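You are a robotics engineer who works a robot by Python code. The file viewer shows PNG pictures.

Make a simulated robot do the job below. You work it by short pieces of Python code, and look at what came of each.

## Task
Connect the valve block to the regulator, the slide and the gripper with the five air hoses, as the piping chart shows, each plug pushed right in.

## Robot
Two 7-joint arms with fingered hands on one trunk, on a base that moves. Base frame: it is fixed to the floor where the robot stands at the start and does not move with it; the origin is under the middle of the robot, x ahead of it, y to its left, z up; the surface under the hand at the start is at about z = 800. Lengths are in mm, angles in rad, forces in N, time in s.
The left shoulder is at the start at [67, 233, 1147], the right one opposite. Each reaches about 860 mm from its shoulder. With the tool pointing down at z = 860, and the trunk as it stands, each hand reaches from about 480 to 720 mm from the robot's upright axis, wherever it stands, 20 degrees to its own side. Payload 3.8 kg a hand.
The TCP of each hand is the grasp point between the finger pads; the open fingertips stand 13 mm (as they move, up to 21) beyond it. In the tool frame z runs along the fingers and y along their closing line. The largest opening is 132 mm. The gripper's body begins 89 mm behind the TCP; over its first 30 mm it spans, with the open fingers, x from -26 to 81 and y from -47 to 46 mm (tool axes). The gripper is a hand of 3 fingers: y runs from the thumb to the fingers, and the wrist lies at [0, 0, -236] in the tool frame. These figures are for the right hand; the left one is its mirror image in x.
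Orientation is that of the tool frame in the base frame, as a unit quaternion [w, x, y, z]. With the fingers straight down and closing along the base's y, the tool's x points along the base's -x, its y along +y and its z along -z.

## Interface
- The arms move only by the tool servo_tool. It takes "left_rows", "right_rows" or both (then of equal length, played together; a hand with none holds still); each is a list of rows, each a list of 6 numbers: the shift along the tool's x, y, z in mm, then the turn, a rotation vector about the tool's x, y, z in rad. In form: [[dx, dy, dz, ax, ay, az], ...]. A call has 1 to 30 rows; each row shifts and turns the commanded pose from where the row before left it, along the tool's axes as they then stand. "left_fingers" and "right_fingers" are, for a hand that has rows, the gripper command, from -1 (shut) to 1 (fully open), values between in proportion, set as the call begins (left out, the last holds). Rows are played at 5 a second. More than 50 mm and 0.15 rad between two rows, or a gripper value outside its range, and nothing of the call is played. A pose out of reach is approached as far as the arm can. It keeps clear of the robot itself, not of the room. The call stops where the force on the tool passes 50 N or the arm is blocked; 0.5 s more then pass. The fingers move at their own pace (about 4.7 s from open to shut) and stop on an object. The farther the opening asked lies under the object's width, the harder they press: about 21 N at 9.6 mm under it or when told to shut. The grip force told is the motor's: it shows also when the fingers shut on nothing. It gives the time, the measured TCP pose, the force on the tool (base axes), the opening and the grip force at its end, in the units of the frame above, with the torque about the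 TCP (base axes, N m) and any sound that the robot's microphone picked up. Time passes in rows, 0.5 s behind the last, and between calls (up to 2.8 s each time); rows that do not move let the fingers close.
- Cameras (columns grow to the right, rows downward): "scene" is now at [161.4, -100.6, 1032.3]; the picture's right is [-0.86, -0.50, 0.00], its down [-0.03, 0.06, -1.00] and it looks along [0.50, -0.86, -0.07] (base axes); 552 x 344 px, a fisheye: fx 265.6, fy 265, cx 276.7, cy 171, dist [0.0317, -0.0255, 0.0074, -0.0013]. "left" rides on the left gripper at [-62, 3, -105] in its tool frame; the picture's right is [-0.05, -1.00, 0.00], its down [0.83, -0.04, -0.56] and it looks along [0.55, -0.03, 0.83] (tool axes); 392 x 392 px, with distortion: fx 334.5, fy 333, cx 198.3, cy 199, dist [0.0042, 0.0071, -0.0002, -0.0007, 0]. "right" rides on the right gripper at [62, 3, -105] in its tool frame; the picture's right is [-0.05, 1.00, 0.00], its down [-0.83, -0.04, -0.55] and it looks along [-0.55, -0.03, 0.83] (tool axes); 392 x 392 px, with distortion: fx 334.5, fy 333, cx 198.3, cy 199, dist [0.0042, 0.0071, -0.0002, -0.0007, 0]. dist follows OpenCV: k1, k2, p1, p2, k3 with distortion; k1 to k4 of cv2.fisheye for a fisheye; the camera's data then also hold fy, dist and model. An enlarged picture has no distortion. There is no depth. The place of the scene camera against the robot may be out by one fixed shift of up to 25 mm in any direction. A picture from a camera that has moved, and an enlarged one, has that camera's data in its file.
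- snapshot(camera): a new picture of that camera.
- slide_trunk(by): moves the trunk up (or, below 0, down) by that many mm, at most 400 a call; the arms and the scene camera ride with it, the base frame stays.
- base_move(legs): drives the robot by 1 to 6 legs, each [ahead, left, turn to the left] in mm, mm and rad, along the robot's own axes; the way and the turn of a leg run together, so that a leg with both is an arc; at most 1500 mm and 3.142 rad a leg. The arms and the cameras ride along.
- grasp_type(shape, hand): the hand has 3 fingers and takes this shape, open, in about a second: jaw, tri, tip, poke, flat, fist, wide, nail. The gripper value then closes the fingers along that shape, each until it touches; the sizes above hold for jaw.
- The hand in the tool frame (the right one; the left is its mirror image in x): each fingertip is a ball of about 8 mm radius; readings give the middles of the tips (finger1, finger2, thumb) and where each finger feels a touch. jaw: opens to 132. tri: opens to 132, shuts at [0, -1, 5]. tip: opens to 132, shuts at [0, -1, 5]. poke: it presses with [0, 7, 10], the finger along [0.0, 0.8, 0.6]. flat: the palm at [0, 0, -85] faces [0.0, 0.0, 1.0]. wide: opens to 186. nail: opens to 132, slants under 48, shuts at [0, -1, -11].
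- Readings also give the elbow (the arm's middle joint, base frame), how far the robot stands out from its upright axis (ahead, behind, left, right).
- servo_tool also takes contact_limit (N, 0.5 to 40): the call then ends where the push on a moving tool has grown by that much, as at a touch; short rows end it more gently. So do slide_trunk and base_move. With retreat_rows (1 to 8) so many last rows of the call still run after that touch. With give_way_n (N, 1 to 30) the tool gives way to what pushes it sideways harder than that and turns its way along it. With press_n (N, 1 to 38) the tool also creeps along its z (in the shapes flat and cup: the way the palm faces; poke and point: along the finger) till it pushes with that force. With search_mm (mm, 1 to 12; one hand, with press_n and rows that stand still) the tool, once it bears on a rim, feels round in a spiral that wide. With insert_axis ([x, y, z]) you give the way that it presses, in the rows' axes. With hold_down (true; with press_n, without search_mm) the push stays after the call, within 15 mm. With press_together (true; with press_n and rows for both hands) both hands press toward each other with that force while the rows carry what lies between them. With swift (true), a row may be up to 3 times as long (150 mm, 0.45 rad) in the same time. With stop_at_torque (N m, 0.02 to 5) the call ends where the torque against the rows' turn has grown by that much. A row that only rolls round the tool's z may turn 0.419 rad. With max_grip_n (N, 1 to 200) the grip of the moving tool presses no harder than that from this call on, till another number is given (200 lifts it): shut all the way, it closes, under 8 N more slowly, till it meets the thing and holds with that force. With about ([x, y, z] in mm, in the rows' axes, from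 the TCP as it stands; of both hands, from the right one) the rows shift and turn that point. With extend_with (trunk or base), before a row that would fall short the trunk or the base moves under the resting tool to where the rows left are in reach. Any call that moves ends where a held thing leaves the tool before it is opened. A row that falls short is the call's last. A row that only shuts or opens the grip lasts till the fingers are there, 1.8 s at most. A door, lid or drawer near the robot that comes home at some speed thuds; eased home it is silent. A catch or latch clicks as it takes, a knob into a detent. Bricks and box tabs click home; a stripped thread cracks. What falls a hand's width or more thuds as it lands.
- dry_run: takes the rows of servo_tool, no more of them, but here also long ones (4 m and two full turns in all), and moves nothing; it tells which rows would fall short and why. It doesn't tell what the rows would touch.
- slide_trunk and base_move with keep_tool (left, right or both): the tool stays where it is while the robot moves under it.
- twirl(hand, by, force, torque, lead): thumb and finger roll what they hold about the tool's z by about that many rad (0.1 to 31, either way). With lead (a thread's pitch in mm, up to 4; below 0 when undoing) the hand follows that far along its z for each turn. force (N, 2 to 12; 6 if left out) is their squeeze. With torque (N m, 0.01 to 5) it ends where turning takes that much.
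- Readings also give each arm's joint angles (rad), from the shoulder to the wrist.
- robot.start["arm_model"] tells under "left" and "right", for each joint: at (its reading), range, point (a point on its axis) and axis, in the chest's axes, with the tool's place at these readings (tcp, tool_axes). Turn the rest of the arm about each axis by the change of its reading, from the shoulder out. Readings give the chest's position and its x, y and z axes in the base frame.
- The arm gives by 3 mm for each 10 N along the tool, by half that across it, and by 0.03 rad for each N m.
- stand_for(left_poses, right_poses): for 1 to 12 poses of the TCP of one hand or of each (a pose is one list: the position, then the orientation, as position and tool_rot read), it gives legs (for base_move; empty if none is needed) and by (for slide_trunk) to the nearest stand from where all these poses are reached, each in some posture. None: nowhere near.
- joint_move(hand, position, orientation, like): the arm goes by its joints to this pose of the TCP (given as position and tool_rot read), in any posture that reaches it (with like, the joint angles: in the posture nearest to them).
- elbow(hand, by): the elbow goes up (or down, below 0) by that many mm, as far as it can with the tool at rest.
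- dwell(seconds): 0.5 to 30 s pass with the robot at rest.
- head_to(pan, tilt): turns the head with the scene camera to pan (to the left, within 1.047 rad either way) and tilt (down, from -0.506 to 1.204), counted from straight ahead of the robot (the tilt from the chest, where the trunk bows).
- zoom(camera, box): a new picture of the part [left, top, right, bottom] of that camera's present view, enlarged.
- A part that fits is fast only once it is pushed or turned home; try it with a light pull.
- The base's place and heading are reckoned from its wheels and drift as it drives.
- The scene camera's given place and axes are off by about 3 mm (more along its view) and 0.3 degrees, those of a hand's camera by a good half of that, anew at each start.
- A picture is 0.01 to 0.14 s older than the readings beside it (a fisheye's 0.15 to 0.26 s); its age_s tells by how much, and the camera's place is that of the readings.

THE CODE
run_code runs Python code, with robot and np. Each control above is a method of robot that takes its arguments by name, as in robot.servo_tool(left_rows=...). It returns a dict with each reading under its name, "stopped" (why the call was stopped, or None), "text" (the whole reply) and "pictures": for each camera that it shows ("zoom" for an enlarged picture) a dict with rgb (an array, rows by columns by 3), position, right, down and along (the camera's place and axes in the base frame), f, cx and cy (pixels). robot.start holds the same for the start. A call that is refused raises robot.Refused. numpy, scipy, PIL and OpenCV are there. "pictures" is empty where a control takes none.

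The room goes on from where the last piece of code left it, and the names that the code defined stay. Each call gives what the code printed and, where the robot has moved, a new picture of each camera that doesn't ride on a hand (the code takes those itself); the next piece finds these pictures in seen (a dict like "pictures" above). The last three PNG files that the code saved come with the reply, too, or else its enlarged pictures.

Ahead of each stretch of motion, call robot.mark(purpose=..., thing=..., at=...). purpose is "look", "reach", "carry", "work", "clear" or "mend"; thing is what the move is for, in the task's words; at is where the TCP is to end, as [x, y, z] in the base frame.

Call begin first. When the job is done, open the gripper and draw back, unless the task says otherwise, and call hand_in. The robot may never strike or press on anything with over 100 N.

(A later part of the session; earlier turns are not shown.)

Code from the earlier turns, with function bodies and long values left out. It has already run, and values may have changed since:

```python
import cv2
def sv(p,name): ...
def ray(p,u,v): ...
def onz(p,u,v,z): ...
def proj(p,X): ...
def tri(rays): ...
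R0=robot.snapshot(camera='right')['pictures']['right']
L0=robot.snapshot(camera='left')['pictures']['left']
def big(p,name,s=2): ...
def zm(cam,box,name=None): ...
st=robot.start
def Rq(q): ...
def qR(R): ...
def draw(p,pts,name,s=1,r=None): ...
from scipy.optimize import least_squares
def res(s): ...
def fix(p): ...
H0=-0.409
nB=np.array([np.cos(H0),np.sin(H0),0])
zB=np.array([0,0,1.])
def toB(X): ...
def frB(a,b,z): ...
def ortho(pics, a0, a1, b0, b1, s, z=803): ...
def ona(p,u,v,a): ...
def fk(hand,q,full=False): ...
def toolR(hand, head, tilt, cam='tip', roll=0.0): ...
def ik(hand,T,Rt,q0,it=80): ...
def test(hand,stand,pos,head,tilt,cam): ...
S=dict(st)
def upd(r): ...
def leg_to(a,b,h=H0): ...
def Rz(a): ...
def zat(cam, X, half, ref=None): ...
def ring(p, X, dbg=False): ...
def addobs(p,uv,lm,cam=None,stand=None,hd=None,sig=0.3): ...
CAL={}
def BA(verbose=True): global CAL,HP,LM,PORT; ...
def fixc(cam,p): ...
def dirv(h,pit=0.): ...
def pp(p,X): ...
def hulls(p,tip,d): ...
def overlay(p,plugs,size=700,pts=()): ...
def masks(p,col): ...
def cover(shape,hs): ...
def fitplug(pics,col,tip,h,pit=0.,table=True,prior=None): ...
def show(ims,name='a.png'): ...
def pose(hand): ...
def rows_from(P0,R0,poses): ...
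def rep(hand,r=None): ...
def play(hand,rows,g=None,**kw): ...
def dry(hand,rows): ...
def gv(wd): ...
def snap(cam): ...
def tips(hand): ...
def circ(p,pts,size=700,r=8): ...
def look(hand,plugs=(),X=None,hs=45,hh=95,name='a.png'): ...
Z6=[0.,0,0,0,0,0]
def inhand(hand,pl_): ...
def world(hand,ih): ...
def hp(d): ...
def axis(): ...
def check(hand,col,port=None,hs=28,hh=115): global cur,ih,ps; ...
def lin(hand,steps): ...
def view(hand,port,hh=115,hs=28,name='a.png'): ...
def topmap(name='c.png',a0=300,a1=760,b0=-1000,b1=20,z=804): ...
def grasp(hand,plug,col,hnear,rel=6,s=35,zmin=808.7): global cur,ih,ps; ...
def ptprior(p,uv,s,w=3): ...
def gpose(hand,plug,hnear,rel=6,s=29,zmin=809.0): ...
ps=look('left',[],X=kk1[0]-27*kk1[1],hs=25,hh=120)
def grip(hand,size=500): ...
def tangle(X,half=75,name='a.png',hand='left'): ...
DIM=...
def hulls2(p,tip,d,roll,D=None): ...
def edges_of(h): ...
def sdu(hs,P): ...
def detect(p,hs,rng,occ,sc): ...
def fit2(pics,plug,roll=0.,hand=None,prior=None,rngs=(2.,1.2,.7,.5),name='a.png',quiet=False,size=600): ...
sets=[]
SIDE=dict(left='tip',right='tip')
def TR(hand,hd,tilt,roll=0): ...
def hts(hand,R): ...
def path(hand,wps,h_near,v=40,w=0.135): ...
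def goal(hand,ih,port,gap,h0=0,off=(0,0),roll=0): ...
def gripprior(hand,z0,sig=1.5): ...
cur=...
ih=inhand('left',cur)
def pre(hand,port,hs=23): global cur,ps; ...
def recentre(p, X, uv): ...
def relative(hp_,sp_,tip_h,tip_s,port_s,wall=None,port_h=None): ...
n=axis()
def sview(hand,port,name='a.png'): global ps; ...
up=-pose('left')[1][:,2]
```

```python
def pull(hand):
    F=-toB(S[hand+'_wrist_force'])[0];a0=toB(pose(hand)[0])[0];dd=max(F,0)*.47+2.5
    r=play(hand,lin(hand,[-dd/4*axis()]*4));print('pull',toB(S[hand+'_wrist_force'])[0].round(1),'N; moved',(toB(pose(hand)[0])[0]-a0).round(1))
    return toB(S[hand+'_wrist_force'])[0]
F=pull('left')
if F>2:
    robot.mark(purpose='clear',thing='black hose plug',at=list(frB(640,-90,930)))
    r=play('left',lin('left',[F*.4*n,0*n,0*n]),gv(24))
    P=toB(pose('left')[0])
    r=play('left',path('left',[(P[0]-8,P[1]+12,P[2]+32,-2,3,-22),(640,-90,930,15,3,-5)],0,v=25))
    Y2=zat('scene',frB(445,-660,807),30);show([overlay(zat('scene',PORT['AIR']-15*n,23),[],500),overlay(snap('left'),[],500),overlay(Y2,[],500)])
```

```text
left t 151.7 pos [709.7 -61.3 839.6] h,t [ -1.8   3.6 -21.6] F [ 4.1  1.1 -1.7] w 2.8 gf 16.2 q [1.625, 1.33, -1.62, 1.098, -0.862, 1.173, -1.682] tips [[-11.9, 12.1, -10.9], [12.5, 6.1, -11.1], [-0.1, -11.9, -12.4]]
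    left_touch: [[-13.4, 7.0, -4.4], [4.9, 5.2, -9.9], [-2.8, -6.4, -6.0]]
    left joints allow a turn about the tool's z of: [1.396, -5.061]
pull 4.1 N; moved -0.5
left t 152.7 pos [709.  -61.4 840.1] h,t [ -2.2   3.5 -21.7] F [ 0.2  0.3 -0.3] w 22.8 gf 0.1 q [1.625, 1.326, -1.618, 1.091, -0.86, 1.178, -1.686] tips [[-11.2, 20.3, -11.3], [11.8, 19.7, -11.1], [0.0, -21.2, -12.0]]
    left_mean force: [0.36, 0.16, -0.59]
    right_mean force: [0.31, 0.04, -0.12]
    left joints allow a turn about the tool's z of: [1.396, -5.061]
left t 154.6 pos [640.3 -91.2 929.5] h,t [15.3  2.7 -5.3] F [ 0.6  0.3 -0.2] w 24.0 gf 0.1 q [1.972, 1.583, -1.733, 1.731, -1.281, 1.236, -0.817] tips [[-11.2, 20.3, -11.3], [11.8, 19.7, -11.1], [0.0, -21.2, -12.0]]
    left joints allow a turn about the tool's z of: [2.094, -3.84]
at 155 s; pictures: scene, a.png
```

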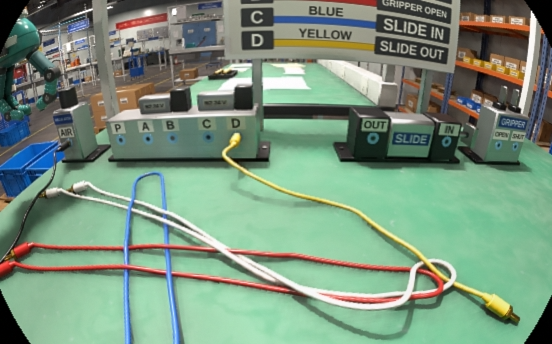

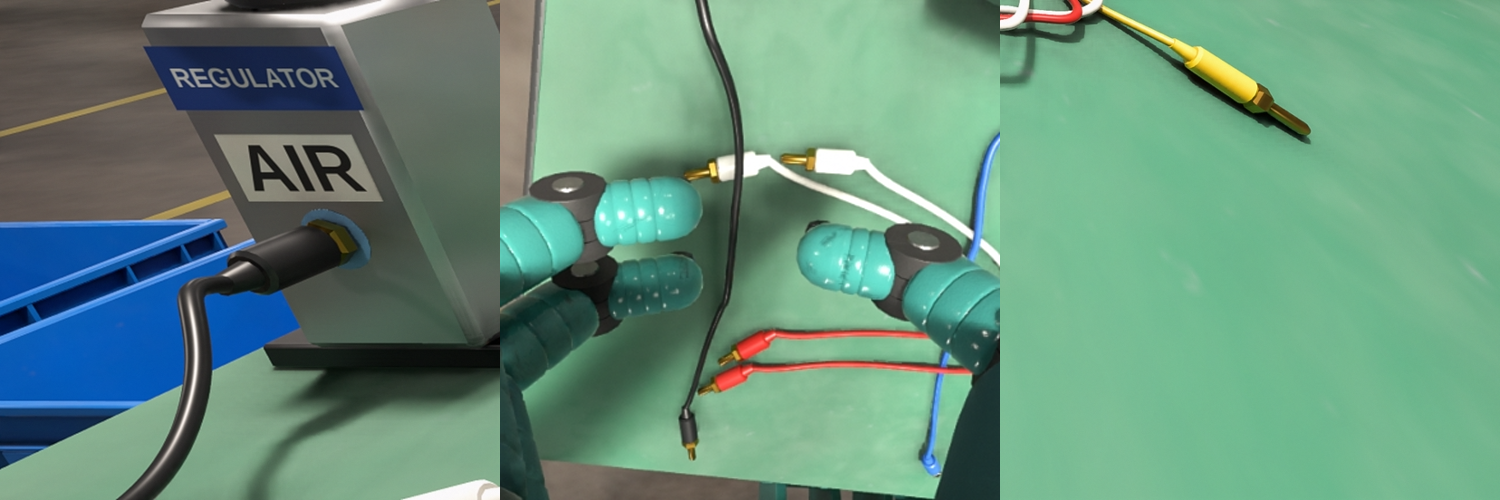

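```python
Y2=zat('scene',onz(Y2,240*552/500,90*552/500,807),26)
t0=onz(snap('scene'),518,321,806)
y2=fitplug([Y2],'yellow',t0,H0+np.radians(212),0,False,prior=lambda t,d:2*(t[2]-806)**2);y2=fit2([Y2],y2,0,prior=lambda t,d:[(t[2]-806)/.7],name='b.png')
g=toB(y2[0]-29*y2[1]);hk=np.degrees(hp(y2[1])[0]-H0)%360;print(g,hk)
dry('right',path('right',[(g[0],g[1],835,hk,0),(g[0],g[1],797,hk,0),(g[0],g[1],830,hk,0),(560,-680,860,300,3),(680,-603,838,360,4,-15),(712,-603,838,360,4,-15)],180))
robot.mark(purpose='reach',thing='yellow hose plug',at=list(frB(g[0],g[1],797)))
r=upd(robot.grasp_type(shape='nail',hand='right'))
r=play('right',path('right',[(g[0],g[1]-25,900,hk-5,0),(g[0],g[1],832,hk,0)],180,v=21),gv(23))
def refit(hand,plug,col,sp,roll=0.):
    X=plug[0]-25*plug[1];a=zat(hand,X,90);q=fitplug([a],col,plug[0],*hp(plug[1]),False,prior=lambda t,d:3*((t-25*d)[2]-X[2])**2+800*(d[2]-plug[1][2])**2)
    q1=fit2([a],q,roll,hand,name=None);im=fit2.last['ims'];show(im+[overlay(sp,[q1],600)]);return q1
y2b=refit('right',y2,'yellow',Y2)
```

```text
plug tip [ 422.144 -671.641  806.457] head -134.3 pitch -10.1 score -698
plug tip [ 422.  -672.   806.4] head -134.8 pitch -10.2 med res 0.013 276
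[ 442.109 -651.788  811.59 ] 225.1626870012237
30 right hand would fall short: row 23, 24, 25, 26, 27, 28, 29, 30 (row 23: joint 1, 2 at its end (1 is at the shoulder); short by 23.0 mm and 0.262 rad; another posture of the arm reaches the last pose; with extend_with the robot looks for a place from which the rows are in reach)
right fingertips at the last pose, as now bent (base frame): [[396.0, -909.0, 851.0], [373.0, -899.0, 849.0], [442.0, -772.0, 813.0]]
right t 159.9 pos [ 441.3 -653.7  831.8] h,t [-135.1    0.1    0.1] F [0.1 0.1 1. ] w 23.4 gf 0.1 q [-1.021, 2.562, 1.107, 2.377, -1.682, 0.988, 2.379] tips [[12.1, 18.1, -11.4], [-11.3, 19.3, -10.6], [0.2, -19.6, -11.7]]
    right joints allow a turn about the tool's z of: [0.524, -5.236]
plug tip [ 417.492 -672.65   806.233] head -136.0 pitch -9.4 score -319
plug tip [ 419.4 -671.1  797. ] head -135.7 pitch -15.1 med res 0.043 229
at 160 s; pictures: scene, b.png, a.png
```

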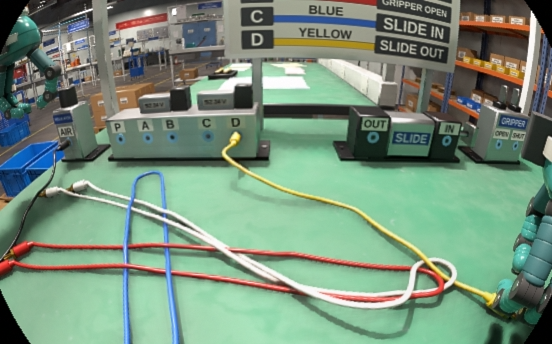

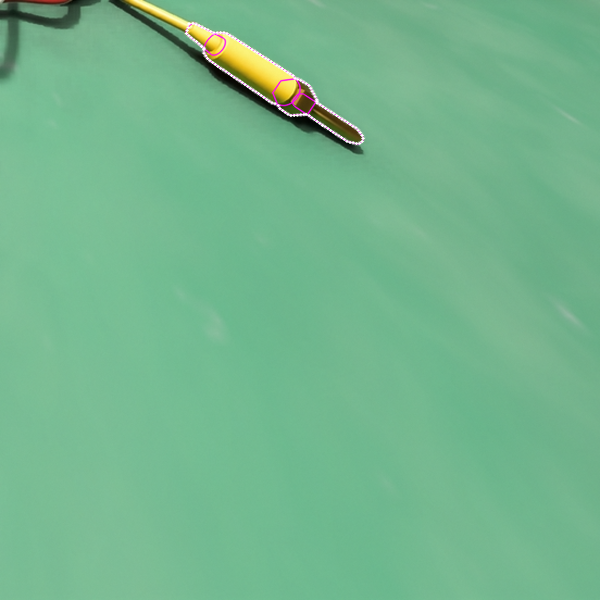

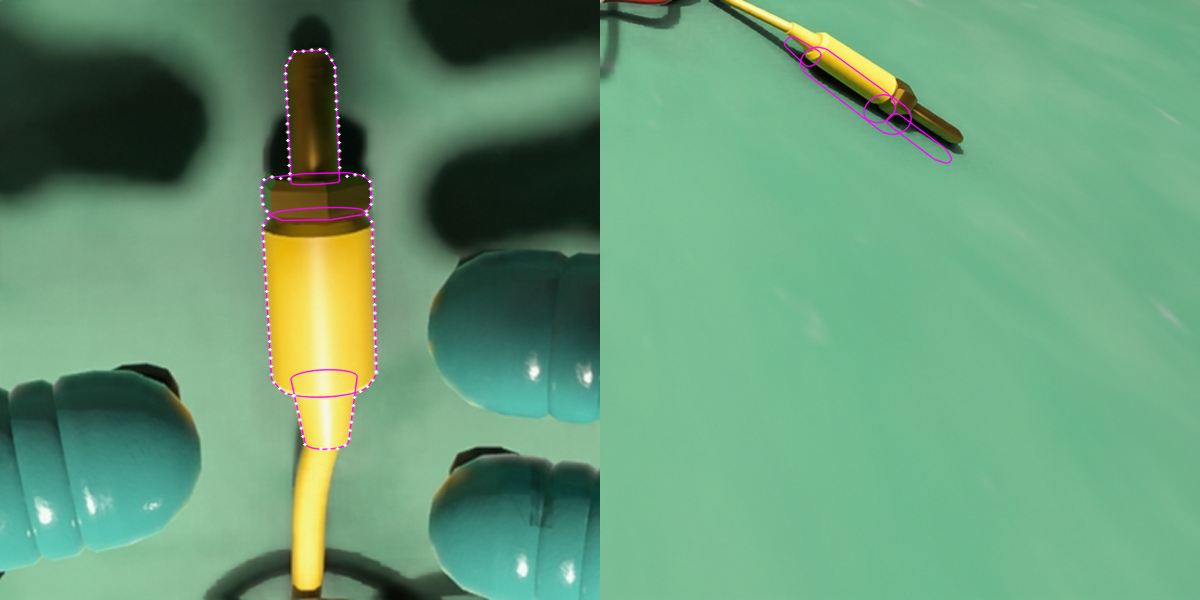

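```python
sets.append(fit2.last);Yr=fit2.last['pics'][0]
keys=[k for k in DIM if k not in('L','n3','b0')];D0=dict(DIM);D0['L']=49.0
def fj(x):
    D=dict(D0);D.update(zip(keys,x[:len(keys)]));r=[]
    for i,s in enumerate(sets):
        y=x[len(keys)+6*i:][:6];h,pit=hp(s['d']);dd=dirv(h+y[3]/20,pit+y[4]/20);t=s['t']-25*s['d']+y[:3]+25*dd
        r.append(sdu(hulls2(s['pics'][0],t,dd,s['roll']+y[5]/10,D),s['E'][0])/s['scs'][0])
    return np.r_[np.concatenate(r),(x[:len(keys)]-[D0[k] for k in keys])*.1]
so=least_squares(fj,np.r_[[D0[k] for k in keys],np.zeros(6*len(sets))],loss='cauchy',f_scale=.06,max_nfev=60)
DIM=dict(D0);DIM.update(zip(keys,so.x[:len(keys)]));print({k:round(float(v),2) for k,v in DIM.items()})
for i,s in enumerate(sets):
    y=so.x[len(keys)+6*i:][:6];h,pit=hp(s['d']);dd=dirv(h+y[3]/20,pit+y[4]/20);print(toB(s['t']-25*s['d']+y[:3]+25*dd).round(1),np.degrees(hp(dd)[1]).round(1))
print(toB(S['right_elbow']))
for W in ([(g[0],g[1],797,hk,0),(g[0],g[1],830,hk,0),(600,-680,860,250,0),(680,-603,838,360,4,-15),(712,-603,838,360,4,-15)],[(g[0],g[1],797,hk,0),(g[0],g[1],830,hk,0),(560,-620,860,270,0),(680,-603,838,360,4,0),(712,-603,838,360,4,0)]):
    dry('right',path('right',W,225))
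Cp=np.array(S['chest position']);Ca=np.array(S['chest axes']).T
P,R=pose('right');q,e,m,el=ik('right',Ca.T@(P-Cp),Ca.T@R,[1.5,1.2,-1.5,2.2,-1.7,1.2,2.3]);print(q,e,m,toB(Cp+Ca@el))
```

```text
{'rt': 1.91, 'sc': 1.71, 'rs': 2.97, 'n0': 14.24, 'n1': 15.15, 'n2': 17.97, 'n3': 18.85, 'rn': 7.0, 'b0': 18.85, 'b1': 20.34, 'b2': 39.73, 'b3': 41.05, 'rb': 6.84, 'rc0': 4.21, 'L': 49.0, 'rc1': 2.93}
[ 461.4 -580.3  803.6] -8.8
[ 461.8 -580.4  804.6] -8.9
[ 450.  -607.3  804.9] -9.5
[ 447.7 -121.   805.7] -1.5
[ 483.  -126.5  808.1] 2.7
[ 447.8 -121.1  808.2] 0.3
[ 486.3 -127.3  806.1] -0.0
[ 419.4 -671.2  797.4] -13.7
[ 421.712 -899.26  1234.8  ]
23 right hand would fall short: row 7, 8, 9, 10, 11, 12, 13, 14, 15, 16, 17, 18, 19, 20, 21 (row 7: joint 1, 2 at its end (1 is at the shoulder); short by 21.0 mm and 0.122 rad; another posture of the arm reaches the last pose; with extend_with the robot looks for a place from which the rows are in reach)
right fingertips at the last pose, as now bent (base frame): [[419.0, -853.0, 853.0], [397.0, -844.0, 851.0], [423.0, -813.0, 843.0]]
22 right hand would fall short: row 5, 6, 7, 8, 10, 12, 14, 17 (row 5: joint 1, 2 at its end (1 is at the shoulder); short by 9.0 mm and 0.052 rad; another posture of the arm reaches the last pose; with extend_with the robot looks for a place from which the rows are in reach)
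right fingertips at the last pose, as now bent (base frame): [[418.0, -856.0, 849.0], [396.0, -847.0, 847.0], [422.0, -815.0, 849.0]]
[ 1.474  1.262 -1.34   2.513 -1.819  1.412  2.413] 0.010976926825216645 0.0 [ 428.749 -946.734 1123.319]
at 160 s; pictures: scene
```

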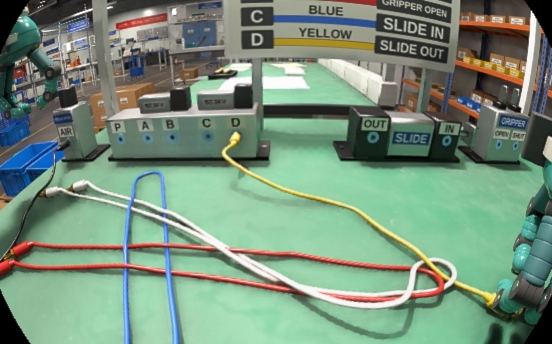

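```python
for W in ([(g[0],g[1],797,hk,0),(g[0]+3,g[1]-8,830,hk,0),(530,-710,850,270,0),(640,-650,845,330,4),(680,-603,838,360,4,0),(712,-603,838,360,4,0)],[(g[0],g[1],797,hk,-5),(g[0]+3,g[1]-8,830,hk,-3),(530,-710,850,270,0),(640,-650,845,330,4,5),(680,-603,838,360,6,8),(712,-603,838,360,6,8)]):
    dry('right',path('right',W,225))
y2c=fit2([Yr],y2b,fit2.last['roll'],'right',prior=lambda t,d:[(t[2]-804.8)/.05,(d[2]+.17)/.001],name='a.png');inhand('right',y2c);inhand('right',y2)
```

```text
22 right hand would fall short: row 13, 14, 15, 16, 17, 18, 19, 20 (row 13: joint 1, 2 at its end (1 is at the shoulder); short by 10.0 mm and 0.07 rad; another posture of the arm reaches the last pose; with extend_with the robot looks for a place from which the rows are in reach)
right fingertips at the last pose, as now bent (base frame): [[418.0, -856.0, 849.0], [396.0, -847.0, 847.0], [422.0, -816.0, 849.0]]
22 right hand would fall short: row 14, 15, 16, 17, 18, 19, 20, 21 (row 14: joint 1, 2 at its end (1 is at the shoulder); short by 19.0 mm and 0.122 rad; another posture of the arm reaches the last pose; with extend_with the robot looks for a place from which the rows are in reach)
right fingertips at the last pose, as now bent (base frame): [[417.0, -857.0, 846.0], [395.0, -848.0, 844.0], [421.0, -817.0, 852.0]]
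plug tip [ 417.8 -672.3  804.8] head -136.0 pitch -9.8 med res 0.108 224
in hand: tip [29.7  3.4 27.1] dir [0.985 0.015 0.172]
in hand: tip [26.5  0.7 25.4] dir [ 0.984 -0.005  0.18 ]
at 160 s; pictures: scene, a.png
```

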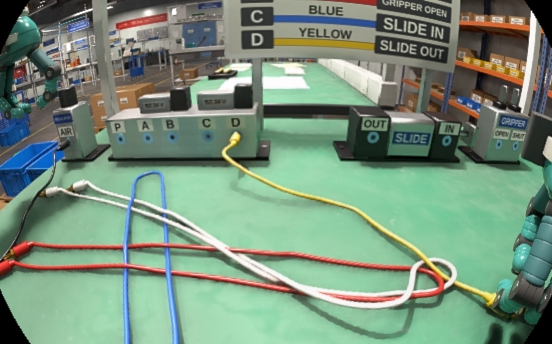

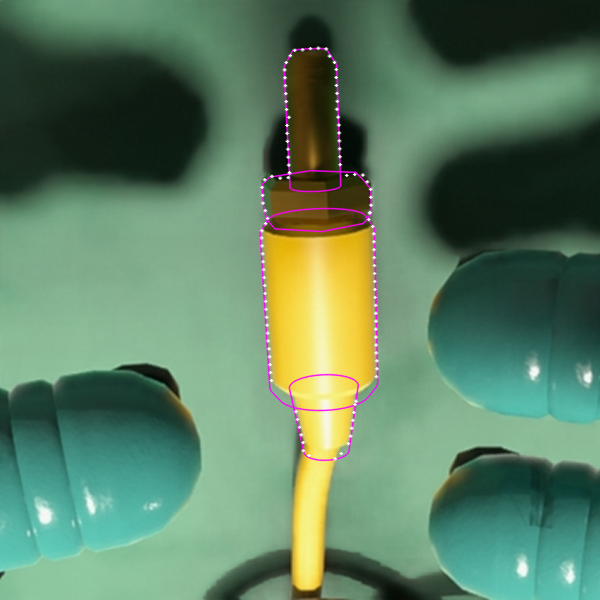

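```python
Cp0=np.array(st['chest position'])-[2.7,-.9,0];Ca0=np.array(st['chest axes']).T
def test(hand,stand,pos,head,tilt,cam='tip',roll=0,q0=None):
    X=np.array([pos[0]-stand[0],pos[1]-stand[1],pos[2]]);R=toolR(hand,np.radians(head),np.radians(tilt),cam,np.radians(roll))
    if len(stand)>2: Rr=Rz(-np.radians(stand[2]));X=Rr@X;R=Rr@R
    out=[]
    for j7 in(-2,0,2):
        q,e,m,el=ik(hand,Ca0.T@(X-Cp0),Ca0.T@R,list(q0 or [1.5,1.0,-1.3,1.3,-1.0,1.2])+[j7],60);out.append((e>.003,-m if e<.003 else e,q,e,m))
    b=min(out,key=lambda o:o[:2]);return f'{b[2].round(2)} err {b[3]:.3f} margin {b[4]:.2f}'
for stand in[(140,-470),(140,-380),(140,-300),(80,-380),(80,-300)]:
    print(stand,'OUT flipped',test('right',stand,(710,-603,838),0,5,q0=[-1,2.4,1.1,1.5,-1.5,1.]))
for stand in[(80,-480),(60,-480),(80,-520),(100,-480)]:
    print(stand)
    for a in[('left',(380,-363,796),225,0),('left',(712,-349,838),0,4,'tip',-18),('right',(393,-400,796),215,0),('right',(712,-743,838),0,4),('right',(712,-603,838),0,4,'tip',-10)]: print('  ',a,test(a[0],stand,*a[1:]))
```

```text
(140, -470) OUT flipped [-1.15  2.57  1.32  1.42 -1.37  1.09 -0.62] err 0.690 margin 0.00
(140, -380) OUT flipped [-1.13  2.57  1.19  1.38 -1.26  1.02 -0.85] err 0.429 margin 0.00
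(140, -300) OUT flipped [-1.09  2.57  1.04  1.31 -1.12  0.97 -1.08] err 0.249 margin 0.00
(80, -380) OUT flipped [-1.15  2.57  1.23  1.11 -1.18  1.08 -1.  ] err 0.702 margin 0.00
(80, -300) OUT flipped [-1.15  2.57  1.12  1.   -1.04  1.06 -1.23] err 0.559 margin 0.00
(80, -480)
   ('left', (380, -363, 796), 225, 0) [ 1.74  0.97 -1.68  2.39 -1.88  1.25 -2.08] err 0.000 margin 0.12
   ('left', (712, -349, 838), 0, 4, 'tip', -18) [ 1.7   0.84 -1.39  1.12 -1.32  1.15 -0.98] err 0.000 margin 0.86
   ('right', (393, -400, 796), 215, 0) [ 1.76  0.36 -1.49  1.88 -1.78  1.42  2.87] err 0.000 margin 0.13
   ('right', (712, -743, 838), 0, 4) [ 1.74  0.96 -1.5   1.14 -1.47  1.28 -1.02] err 0.000 margin 0.73
   ('right', (712, -603, 838), 0, 4, 'tip', -10) [ 1.89  0.58 -1.63  0.98 -1.52  1.38 -0.77] err 0.000 margin 0.63
(60, -480)
   ('left', (380, -363, 796), 225, 0) [ 1.75  0.98 -1.67  2.33 -1.85  1.23 -2.16] err 0.000 margin 0.18
   ('left', (712, -349, 838), 0, 4, 'tip', -18) [ 1.71  0.77 -1.38  0.97 -1.29  1.18 -1.06] err 0.000 margin 0.83
   ('right', (393, -400, 796), 215, 0) [ 1.8   0.37 -1.52  1.82 -1.73  1.36  2.81] err 0.000 margin 0.19
   ('right', (712, -743, 838), 0, 4) [ 1.75  0.89 -1.5   0.98 -1.45  1.29 -1.1 ] err 0.000 margin 0.71
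   ('right', (712, -603, 838), 0, 4, 'tip', -10) [ 1.88  0.5  -1.62  0.8  -1.51  1.39 -0.87] err 0.000 margin 0.61
(80, -520)
   ('left', (380, -363, 796), 225, 0) [ 1.67  1.12 -1.65  2.44 -1.91  1.25 -2.19] err 0.000 margin 0.07
   ('left', (712, -349, 838), 0, 4, 'tip', -18) [ 1.67  0.91 -1.38  1.13 -1.29  1.16 -1.05] err 0.000 margin 0.85
   ('right', (393, -400, 796), 215, 0) [ 1.85  0.24 -1.54  1.74 -1.71  1.35  2.86] err 0.000 margin 0.14
   ('right', (712, -743, 838), 0, 4) [ 1.77  0.89 -1.51  1.14 -1.48  1.28 -0.95] err 0.000 margin 0.73
   ('right', (712, -603, 838), 0, 4, 'tip', -10) [ 1.9   0.46 -1.63  0.87 -1.51  1.4  -0.76] err 0.000 margin 0.61
(100, -480)
   ('left', (380, -363, 796), 225, 0) [ 1.73  0.96 -1.69  2.45 -1.92  1.27 -2.01] err 0.000 margin 0.06
   ('left', (712, -349, 838), 0, 4, 'tip', -18) [ 1.68  0.89 -1.39  1.26 -1.34  1.12 -0.9 ] err 0.000 margin 0.88
   ('right', (393, -400, 796), 215, 0) [ 1.71  0.34 -1.46  1.93 -1.82  1.47  2.92] err 0.000 margin 0.08
   ('right', (712, -743, 838), 0, 4) [ 1.73  1.02 -1.5   1.27 -1.49  1.27 -0.95] err 0.000 margin 0.74
   ('right', (712, -603, 838), 0, 4, 'tip', -10) [ 1.89  0.64 -1.64  1.13 -1.53  1.37 -0.68] err 0.000 margin 0.63
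at 160 s; pictures: none, as the robot has not moved
```

```python
robot.mark(purpose='mend',thing='right arm posture for the yellow hose plug',at=list(frB(g[0],g[1],880)))
r=play('right',path('right',[(441,-654,880,225,0)],225,v=30))
r=upd(robot.base_move(legs=[leg_to(82,-478)]));print(S['robot x, y, heading'],toB(np.r_[S['robot x, y, heading'][:2],0]))
r=upd(robot.joint_move(hand='right',position=list(map(float,frB(440,-652,880))),orientation=qR(TR('right',225,0)),like=[1.9,1.05,-1.8,2.2,-1.7,1.1,2.3]));rep('right',r)
def relocate(names=('B','C','OUT','IN','OPEN','SHUT','P','A'),save='c.png'):
    # shift the ports by what the base drifted, as seen by the scene camera
    global PORT,HP
    s0=snap('scene');rs=[];ims=[]
    for nm in names:
        uv=proj(s0,PORT[nm])[0]
        if not(25<uv[0]<527): continue
        p=zat('scene',PORT[nm],22,s0)
        try: uv=ring(p,PORT[nm])
        except Exception: uv=None
        if uv is None or np.linalg.norm(uv-proj(p,PORT[nm])[0])>100: continue
        rs.append((nm,ray(p,*uv)));im=p['rgb'].copy();cv2.drawMarker(im,tuple(int(c) for c in uv),(255,0,255),0,25,2);ims.append(cv2.resize(im,(200,200)))
    c0=frB(731,-480,0)
    def T(x,X): return Rz(x[2]/1000)@(X-c0)+c0+[x[0],x[1],0]
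    def f(x): return np.r_[np.concatenate([np.cross(T(x,PORT[nm])+[0,0,x[3]]-o,d) for nm,(o,d) in rs]),x[:3]/30,(x[3]-1)/2]
    so=least_squares(f,np.zeros(4),loss='soft_l1');print('drift',toB(np.r_[so.x[:2],0]).round(1),so.x[2:].round(1),'res',abs(so.fun).max().round(2),[nm for nm,_ in rs])
    PORT={k:T(so.x,v) for k,v in PORT.items()};HP+=so.x[2]/1000
    if save and ims: show(ims,save)
    return lambda X:T(so.x,X)
Tf=relocate()
y2=(Tf(y2[0]),y2[1]);Y2=zat('scene',y2[0]-25*y2[1],26)
y2=fitplug([Y2],'yellow',y2[0],*hp(y2[1]),False,prior=lambda t,d:2*(t[2]-805)**2);y2=fit2([Y2],y2,0,prior=lambda t,d:[(t[2]-805)/.7],name='b.png')
def refit(hand,plug,col,sp,roll=0.):
    X=plug[0]-25*plug[1];a=zat(hand,X,80);q=fitplug([a],col,plug[0],*hp(plug[1]),False,prior=lambda t,d:3*((t-25*d)[2]-X[2])**2+800*(d[2]-plug[1][2])**2)
    q1=fit2([a],q,roll,hand,prior=lambda t,d:[((t-25*d)[2]-X[2])/.05,(d[2]-plug[1][2])/.001],name=None);im=fit2.last['ims'];show(im+[overlay(sp,[q1],600)]);return q1
y2b=refit('right',y2,'yellow',Y2)
```

```text
right t 160.8 pos [ 440.2 -652.5  879.8] h,t [-134.6   -0.2   -0.2] F [0.2 0.3 0.7] w 23.4 gf 0.0 q [-0.892, 2.473, 1.161, 2.417, -1.503, 1.059, 2.283] tips [[12.1, 18.1, -11.4], [-11.3, 19.3, -10.6], [0.2, -19.6, -11.7]]
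    right joints allow a turn about the tool's z of: [0.698, -5.236]
[-114.0, -471.7, -0.407] [  82.994 -478.131    0.   ]
right t 168.5 pos [ 440.6 -651.9  878.7] h,t [-135.1   -0.1    0. ] F [ 0.4 -0.6 -0.5] w 23.4 gf 0.1 q [1.922, 1.262, -1.635, 2.34, -1.562, 1.244, 2.255] tips [[12.1, 18.1, -11.4], [-11.3, 19.3, -10.6], [0.2, -19.6, -11.7]]
drift [ 0.1 -2.   0. ] [-3.6  2.4] res 0.69 ['B', 'C', 'OUT', 'IN', 'OPEN', 'SHUT', 'P', 'A']
plug tip [ 423.108 -674.118  806.12 ] head -131.1 pitch -12.5 score -590
plug tip [ 423.  -674.8  805.8] head -135.4 pitch -9.5 med res 0.019 308
plug tip [ 418.984 -674.819  805.729] head -135.9 pitch -9.3 score -381
plug tip [ 419.  -674.8  805.8] head -136.0 pitch -9.5 med res 0.067 244
at 168 s; pictures: scene, c.png, b.png, a.png
```

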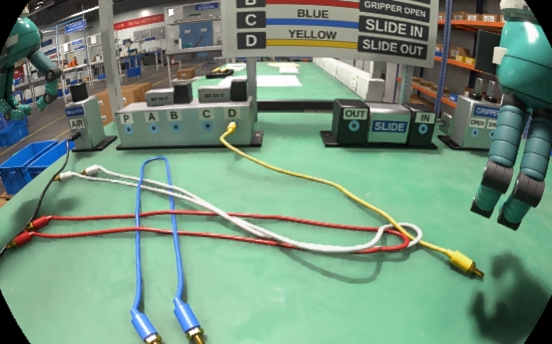

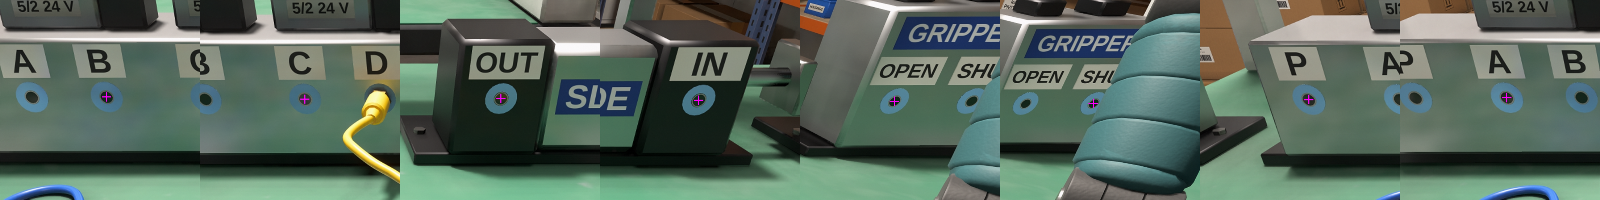

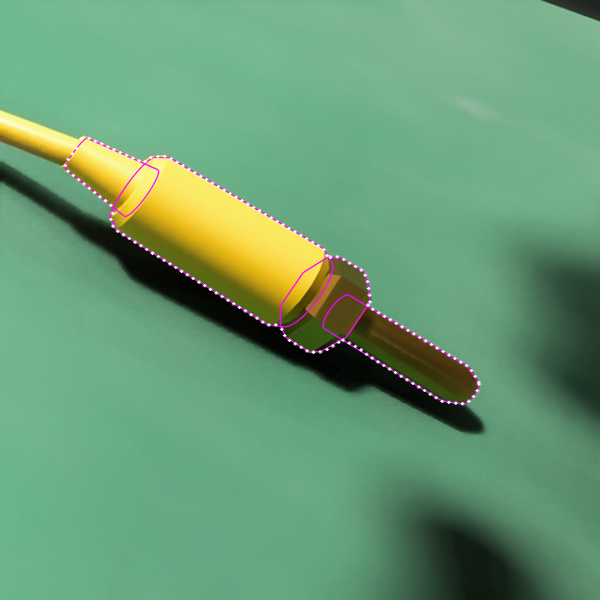

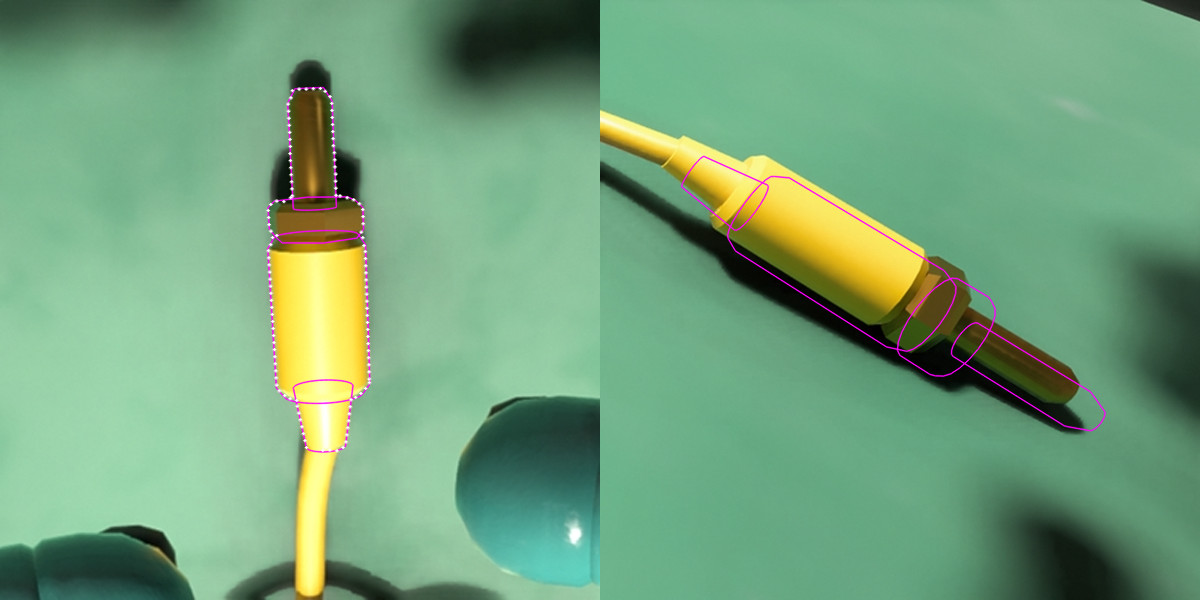

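```python
CAL['right']=CAL['right'].copy();CAL['right'][:3]=[-1.8,2.9,-1.5]
def npose(hand,plug,hnear,s=29.5,rel=4):
    g=toB(plug[0]-s*plug[1]);h,p=np.degrees(hp(plug[1]));h-=np.degrees(H0);h+=360*round((hnear-h)/360);t=min(0,p+rel)
    R=TR(hand,h,t);c=frB(g[0],g[1],max(g[2]-.8,807.3+12*abs(np.sin(np.radians(t)))));return np.r_[toB(c-R@[0,-.5,-11.3]),h,t,0]
G=npose('right',y2,225);print(G)
dry('right',path('right',[G+[0,0,20,0,0,0],G,G+[0,0,30,0,0,0],(560,-670,855,285,3),(680,-603,838,360,4,-12),(712,-603,838,360,4,-12)],225))
robot.mark(purpose='reach',thing='yellow hose plug',at=list(frB(*G[:3])))
r=play('right',path('right',[G+[0,0,22,0,0,0]],225,v=22),gv(21))
r=play('right',path('right',[G],225,v=6),contact_limit=5)
def gview(hand,plug=None,name='a.png'):
    global ps
    X=tips(hand).mean(0);ps=[zat(hand,X,120),zat('scene',X,32)];show([overlay(p,[plug] if plug else [],pts=tips(hand)) for p in ps],name)
    if plug: inhand(hand,plug)
gview('right',y2)
```

```text
[ 444.134 -653.297  798.686  224.556   -5.533    0.   ]
23 every row is in reach
right fingertips at the last pose, as now bent (base frame): [[417.0, -855.0, 854.0], [395.0, -846.0, 853.0], [421.0, -815.0, 846.0]]
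right t 169.6 pos [ 442.9 -653.6  821.5] h,t [-135.2   -5.3   -0.2] F [-0.1  0.2  0.4] w 21.3 gf 0.1 q [1.763, 1.257, -1.681, 2.353, -1.829, 1.117, 2.316] tips [[12.3, 17.8, -11.4], [-11.8, 18.1, -11.1], [-0.5, -19.1, -11.5]]
    right joints allow a turn about the tool's z of: [0.698, -5.411]
right t 171.2 pos [ 444.8 -652.6  800.2] h,t [-135.5   -5.8    0.4] F [ 0.2 -0.7 -0.3] w 21.3 gf 0.1 q [1.735, 1.229, -1.723, 2.33, -1.904, 1.084, 2.351] tips [[12.3, 17.8, -11.4], [-11.8, 18.1, -11.1], [-0.5, -19.1, -11.5]]
    right joints allow a turn about the tool's z of: [0.698, -5.585]
in hand: tip [30.4 -0.5 -8.7] dir [0.998 0.001 0.066]
at 171 s; pictures: scene, a.png
```

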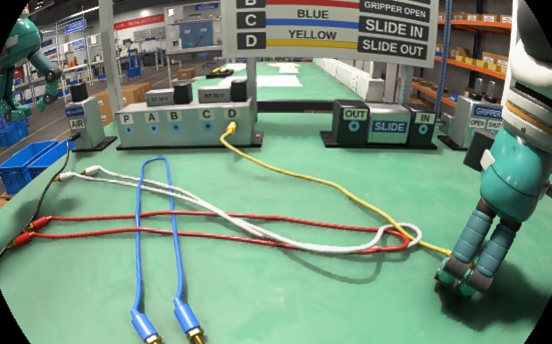

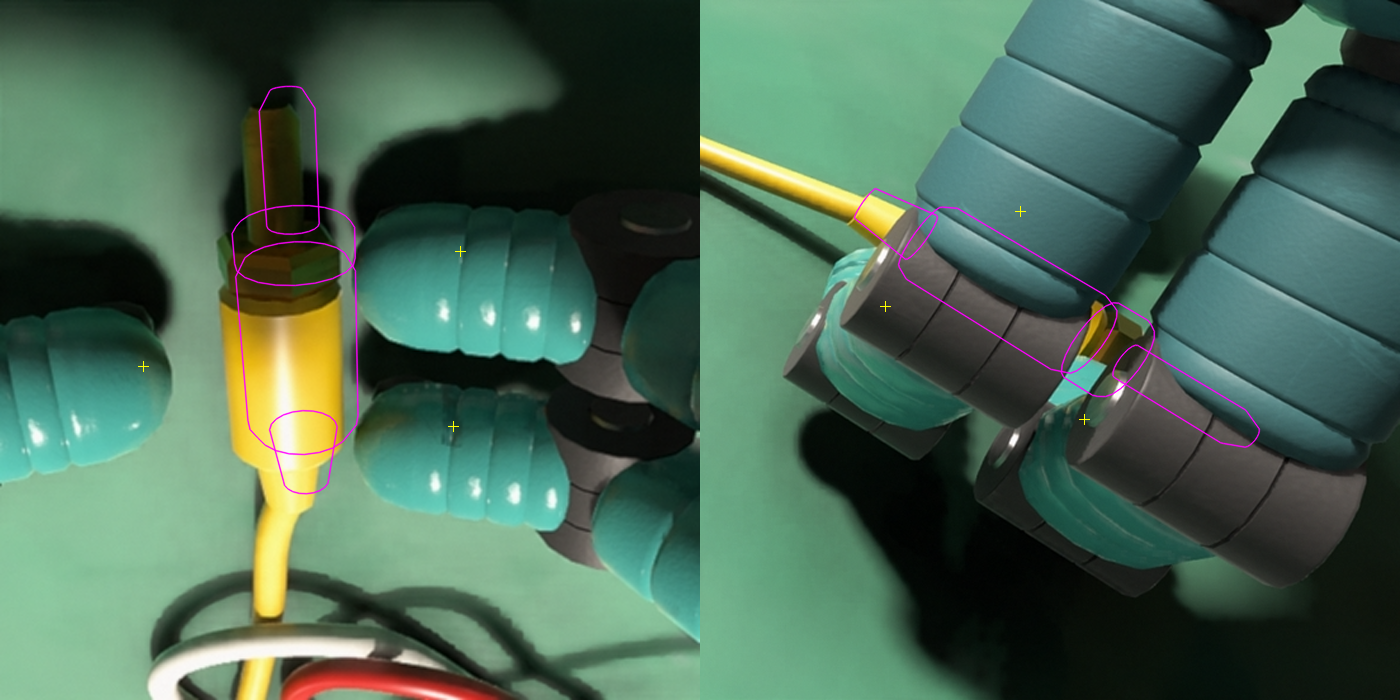

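```python
P,R=pose('right');print(R.T@(ps[0]['raw']['position']-P),R.T@ps[0]['raw']['right'],R.T@(ps[0]['position']-P))
R_=TR('right',-135.1,.1,.1);print(R_.T@(Yr['raw']['position']-frB(441.3,-653.7,831.8)),R_.T@Yr['raw']['right'],R_.T@(Yr['position']-frB(441.3,-653.7,831.8)),Yr['cx'],Yr['f'],ps[0]['cx'],ps[0]['f'])
r=play('right',[[-.8,1.0,1.0,0,0,0]]+[Z6]*4,-1,max_grip_n=11)
gview('right')
```

```text
[  62.142    1.801 -106.086] [-0.056  0.998 -0.002] [  60.665   -0.091 -108.939]
[  60.471    5.889 -102.705] [-0.052  0.999 -0.   ] [  60.516    7.031 -101.832] 215.9 726.0 155.7 544.2
right t 172.7 pos [ 444.7 -652.   798.2] h,t [-135.7   -5.7    0.2] F [-0.1 -0.3  0. ] w 9.6 gf 11.2 q [1.731, 1.223, -1.723, 2.328, -1.908, 1.086, 2.354] tips [[11.4, 11.6, -11.3], [-12.2, 11.8, -11.6], [0.1, -14.6, -13.4]]
    left_mean force: [-0.05, 0.04, -0.17]
    right_mean force: [0.05, 0.01, 0.3]
    right_touch: [[10.4, 5.9, -11.3], [-11.0, 5.6, -12.9], [-0.3, -6.8, -13.5]]
    right joints allow a turn about the tool's z of: [0.698, -5.585]
at 173 s; pictures: scene, a.png
```

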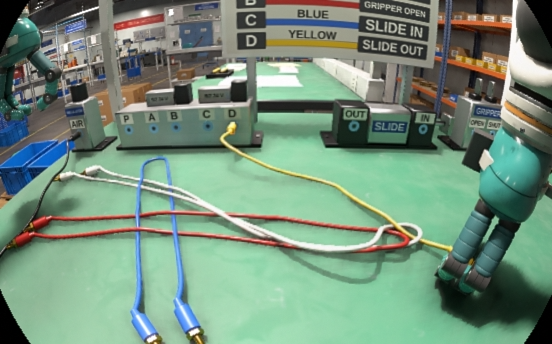

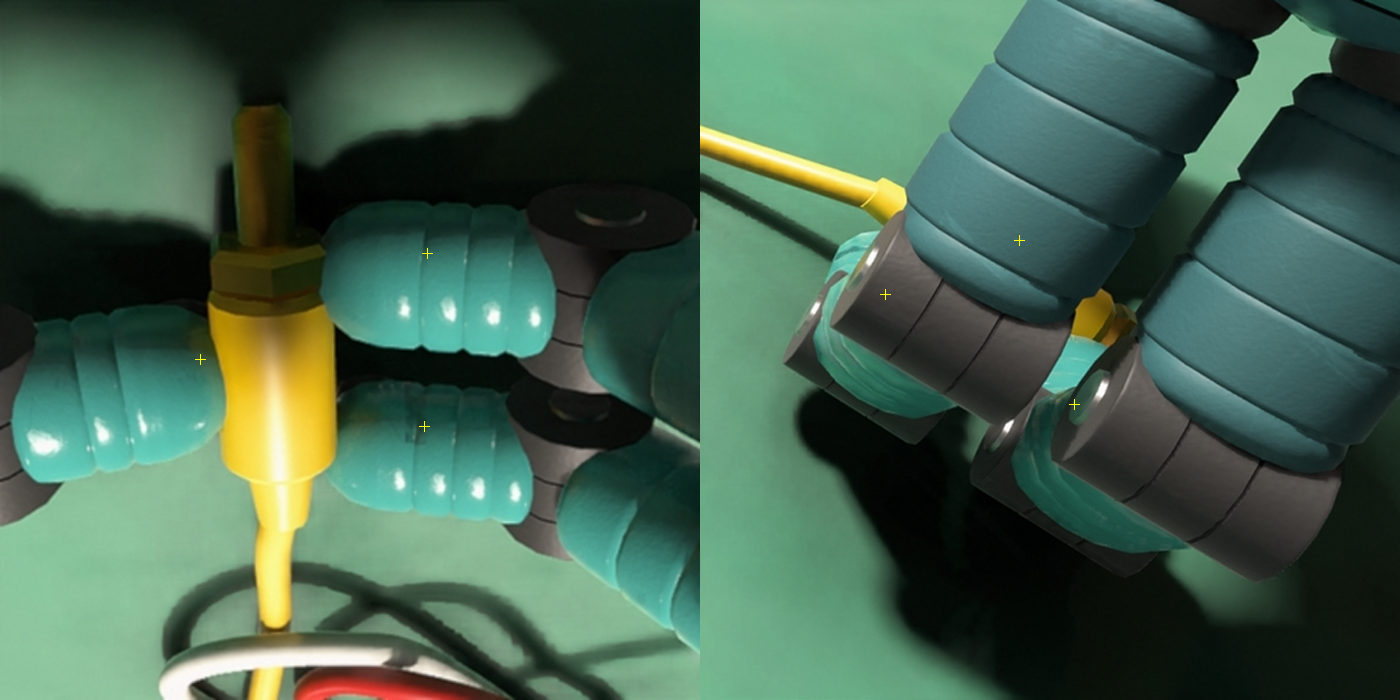

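```python
MOUNT=dict(left=np.array([-63.7,1.6,-108.9]),right=np.array([60.7,4.1,-108.9]));NOM=dict(left=np.array([-62,3,-105.]),right=np.array([62,3,-105.]))
def pose_raw(hand): return np.array(S[hand+'_position'],float),Rq(S[hand+'_tool_rot'])
MR={}
for h_,p_ in(('left',L0),('right',R0)):
    M=Rq(st[h_+'_tool_rot']).T@np.stack([p_['right'],p_['down'],p_['along']],1);U,_,Vt=np.linalg.svd(M);MR[h_]=U@Vt
_fixc=fixc
def fixc(cam,p):
    q=_fixc(cam,p)
    if cam!='scene':
        P,R=pose(cam);q['position']=P+R@MOUNT[cam];q['right'],q['down'],q['along']=(R@MR[cam]@cv2.Rodrigues(CAL[cam][3:]/1000)[0]).T
        q['dev']=q['raw']['position']-(P+R@NOM[cam])
    return q
def hand_fit(hand,col,ih0=None,roll=None,name='b.png'):
    global ih,cur,ROLL
    sg=(1 if hand=='right' else -1)*(1 if SIDE[hand]=='tip' else -1)
    a=zat(hand,tips(hand).mean(0)+6*sg*pose(hand)[1][:,0],100)
    if ih0 is None:
        q=world(hand,(np.array([sg*29.,-.5,-9.5]),np.array([sg*.997,0,.07])));gp=gripprior(hand,-11.5,.3);R=pose(hand)[1]
        q=fitplug([a],col,q[0],*hp(q[1]),False,prior=lambda t,d:gp(t,d)[0]**2+2000*((R.T@d)[2]-.07)**2)
    else: q=world(hand,ih0)
    best=None
    for ro in([0,.35,.7] if roll is None else [roll]):
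        c=fit2([a],q,ro,hand,gripprior(hand,-10.5,2.),name=None,quiet=True);L=fit2.last
        sc=np.minimum(abs(sdu(hulls2(a,*c,L['roll']),L['E'][0]))/L['scs'][0],.3).mean()
        if best is None or sc<best[0]: best=(sc,c,L)
    cur=best[1];ROLL=best[2]['roll'];show(best[2]['ims'],name);ih=inhand(hand,cur);print('fit',round(best[0],3),'cam dev',toB(a['dev']).round(1))
robot.mark(purpose='carry',thing='yellow hose plug to SLIDE OUT',at=list(PORT['OUT']-54*nB-11*zB))
P=toB(pose('right')[0])
r=play('right',path('right',[(P[0],P[1],822,225,-4),(560,-675,850,285,3),(672,-612,836,342,10,-8)],225,v=25))
hand_fit('right','yellow');pre('right','OUT')
```

```text
right t 176.9 pos [ 672.1 -611.7  835.3] h,t [-17.9  10.1  -7.9] F [-0.5 -1.3  0.1] w 9.1 gf 10.8 q [1.902, 0.728, -1.681, 1.363, -1.604, 1.318, -0.213] tips [[12.1, 11.7, -12.3], [-12.1, 11.6, -10.5], [0.0, -14.4, -12.2]]
    right_touch: [[10.5, 4.5, -10.5], [-10.7, 5.5, -12.7], [0.1, -8.1, -12.9]]
    right joints allow a turn about the tool's z of: [3.142, -2.793]
plug tip [ 697.764 -616.259  848.756] head -17.2 pitch 4.7 score -323
in hand: tip [ 29.4  -1.4 -10.4] dir [ 0.984 -0.004  0.178]
fit 0.06 cam dev [-0.6  0.5  1.5]
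at 177 s; pictures: scene, b.png, a.png
```

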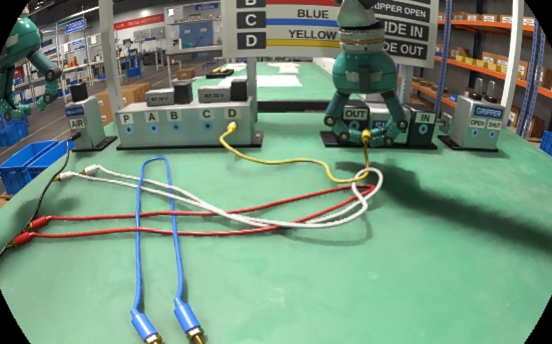

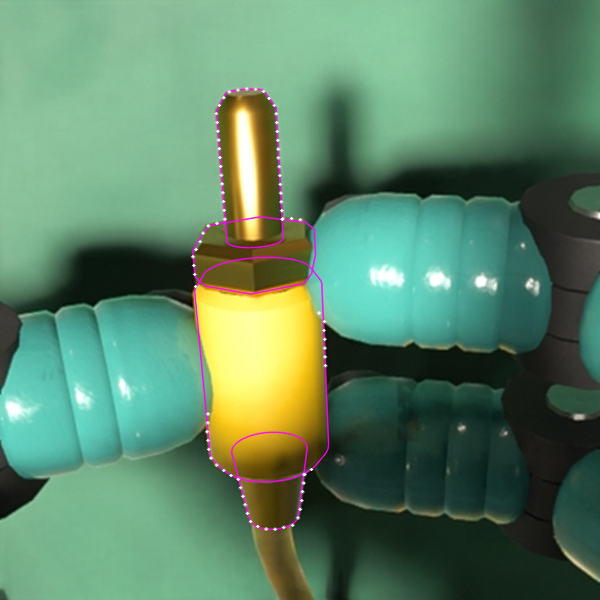

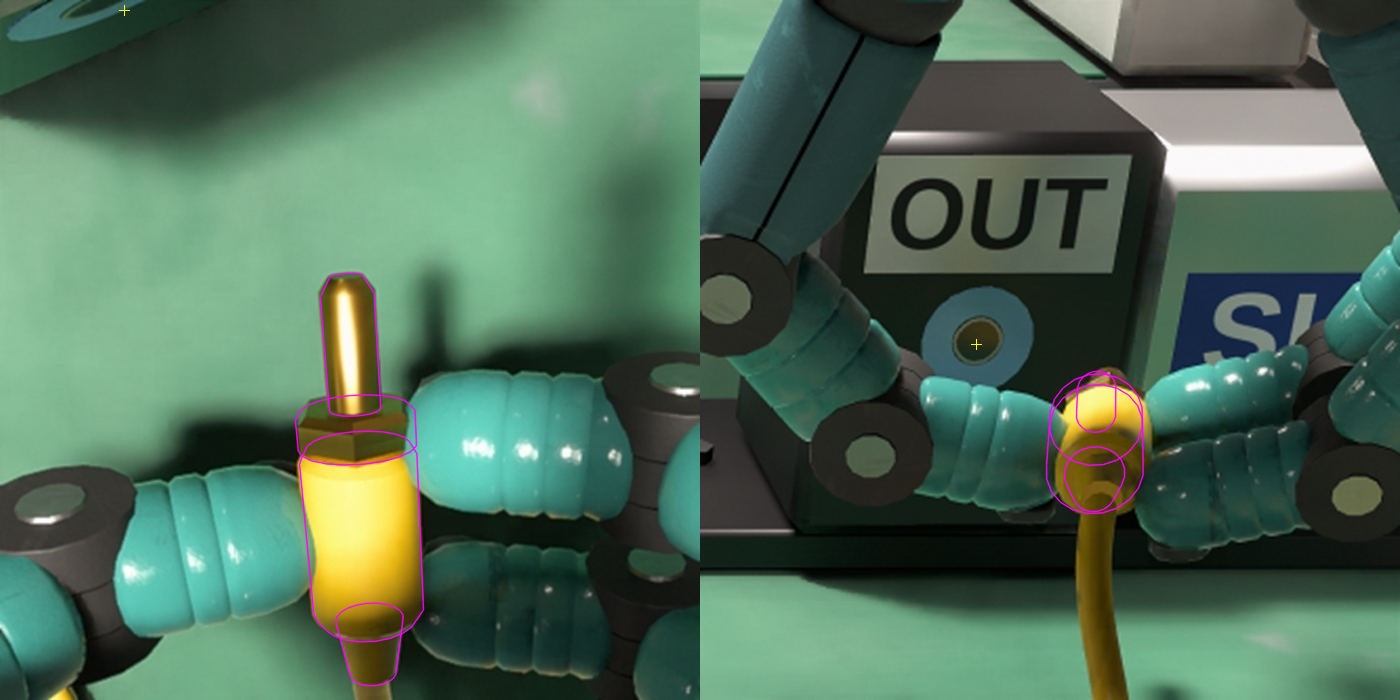

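```python
Q1=zat('right',PORT['OUT'],50);s_=snap('right');show([overlay(Q1,[],pts=[PORT['OUT']]),overlay(s_,[cur],pts=[PORT['OUT']])])
```

```text
at 177 s; pictures: a.png
```

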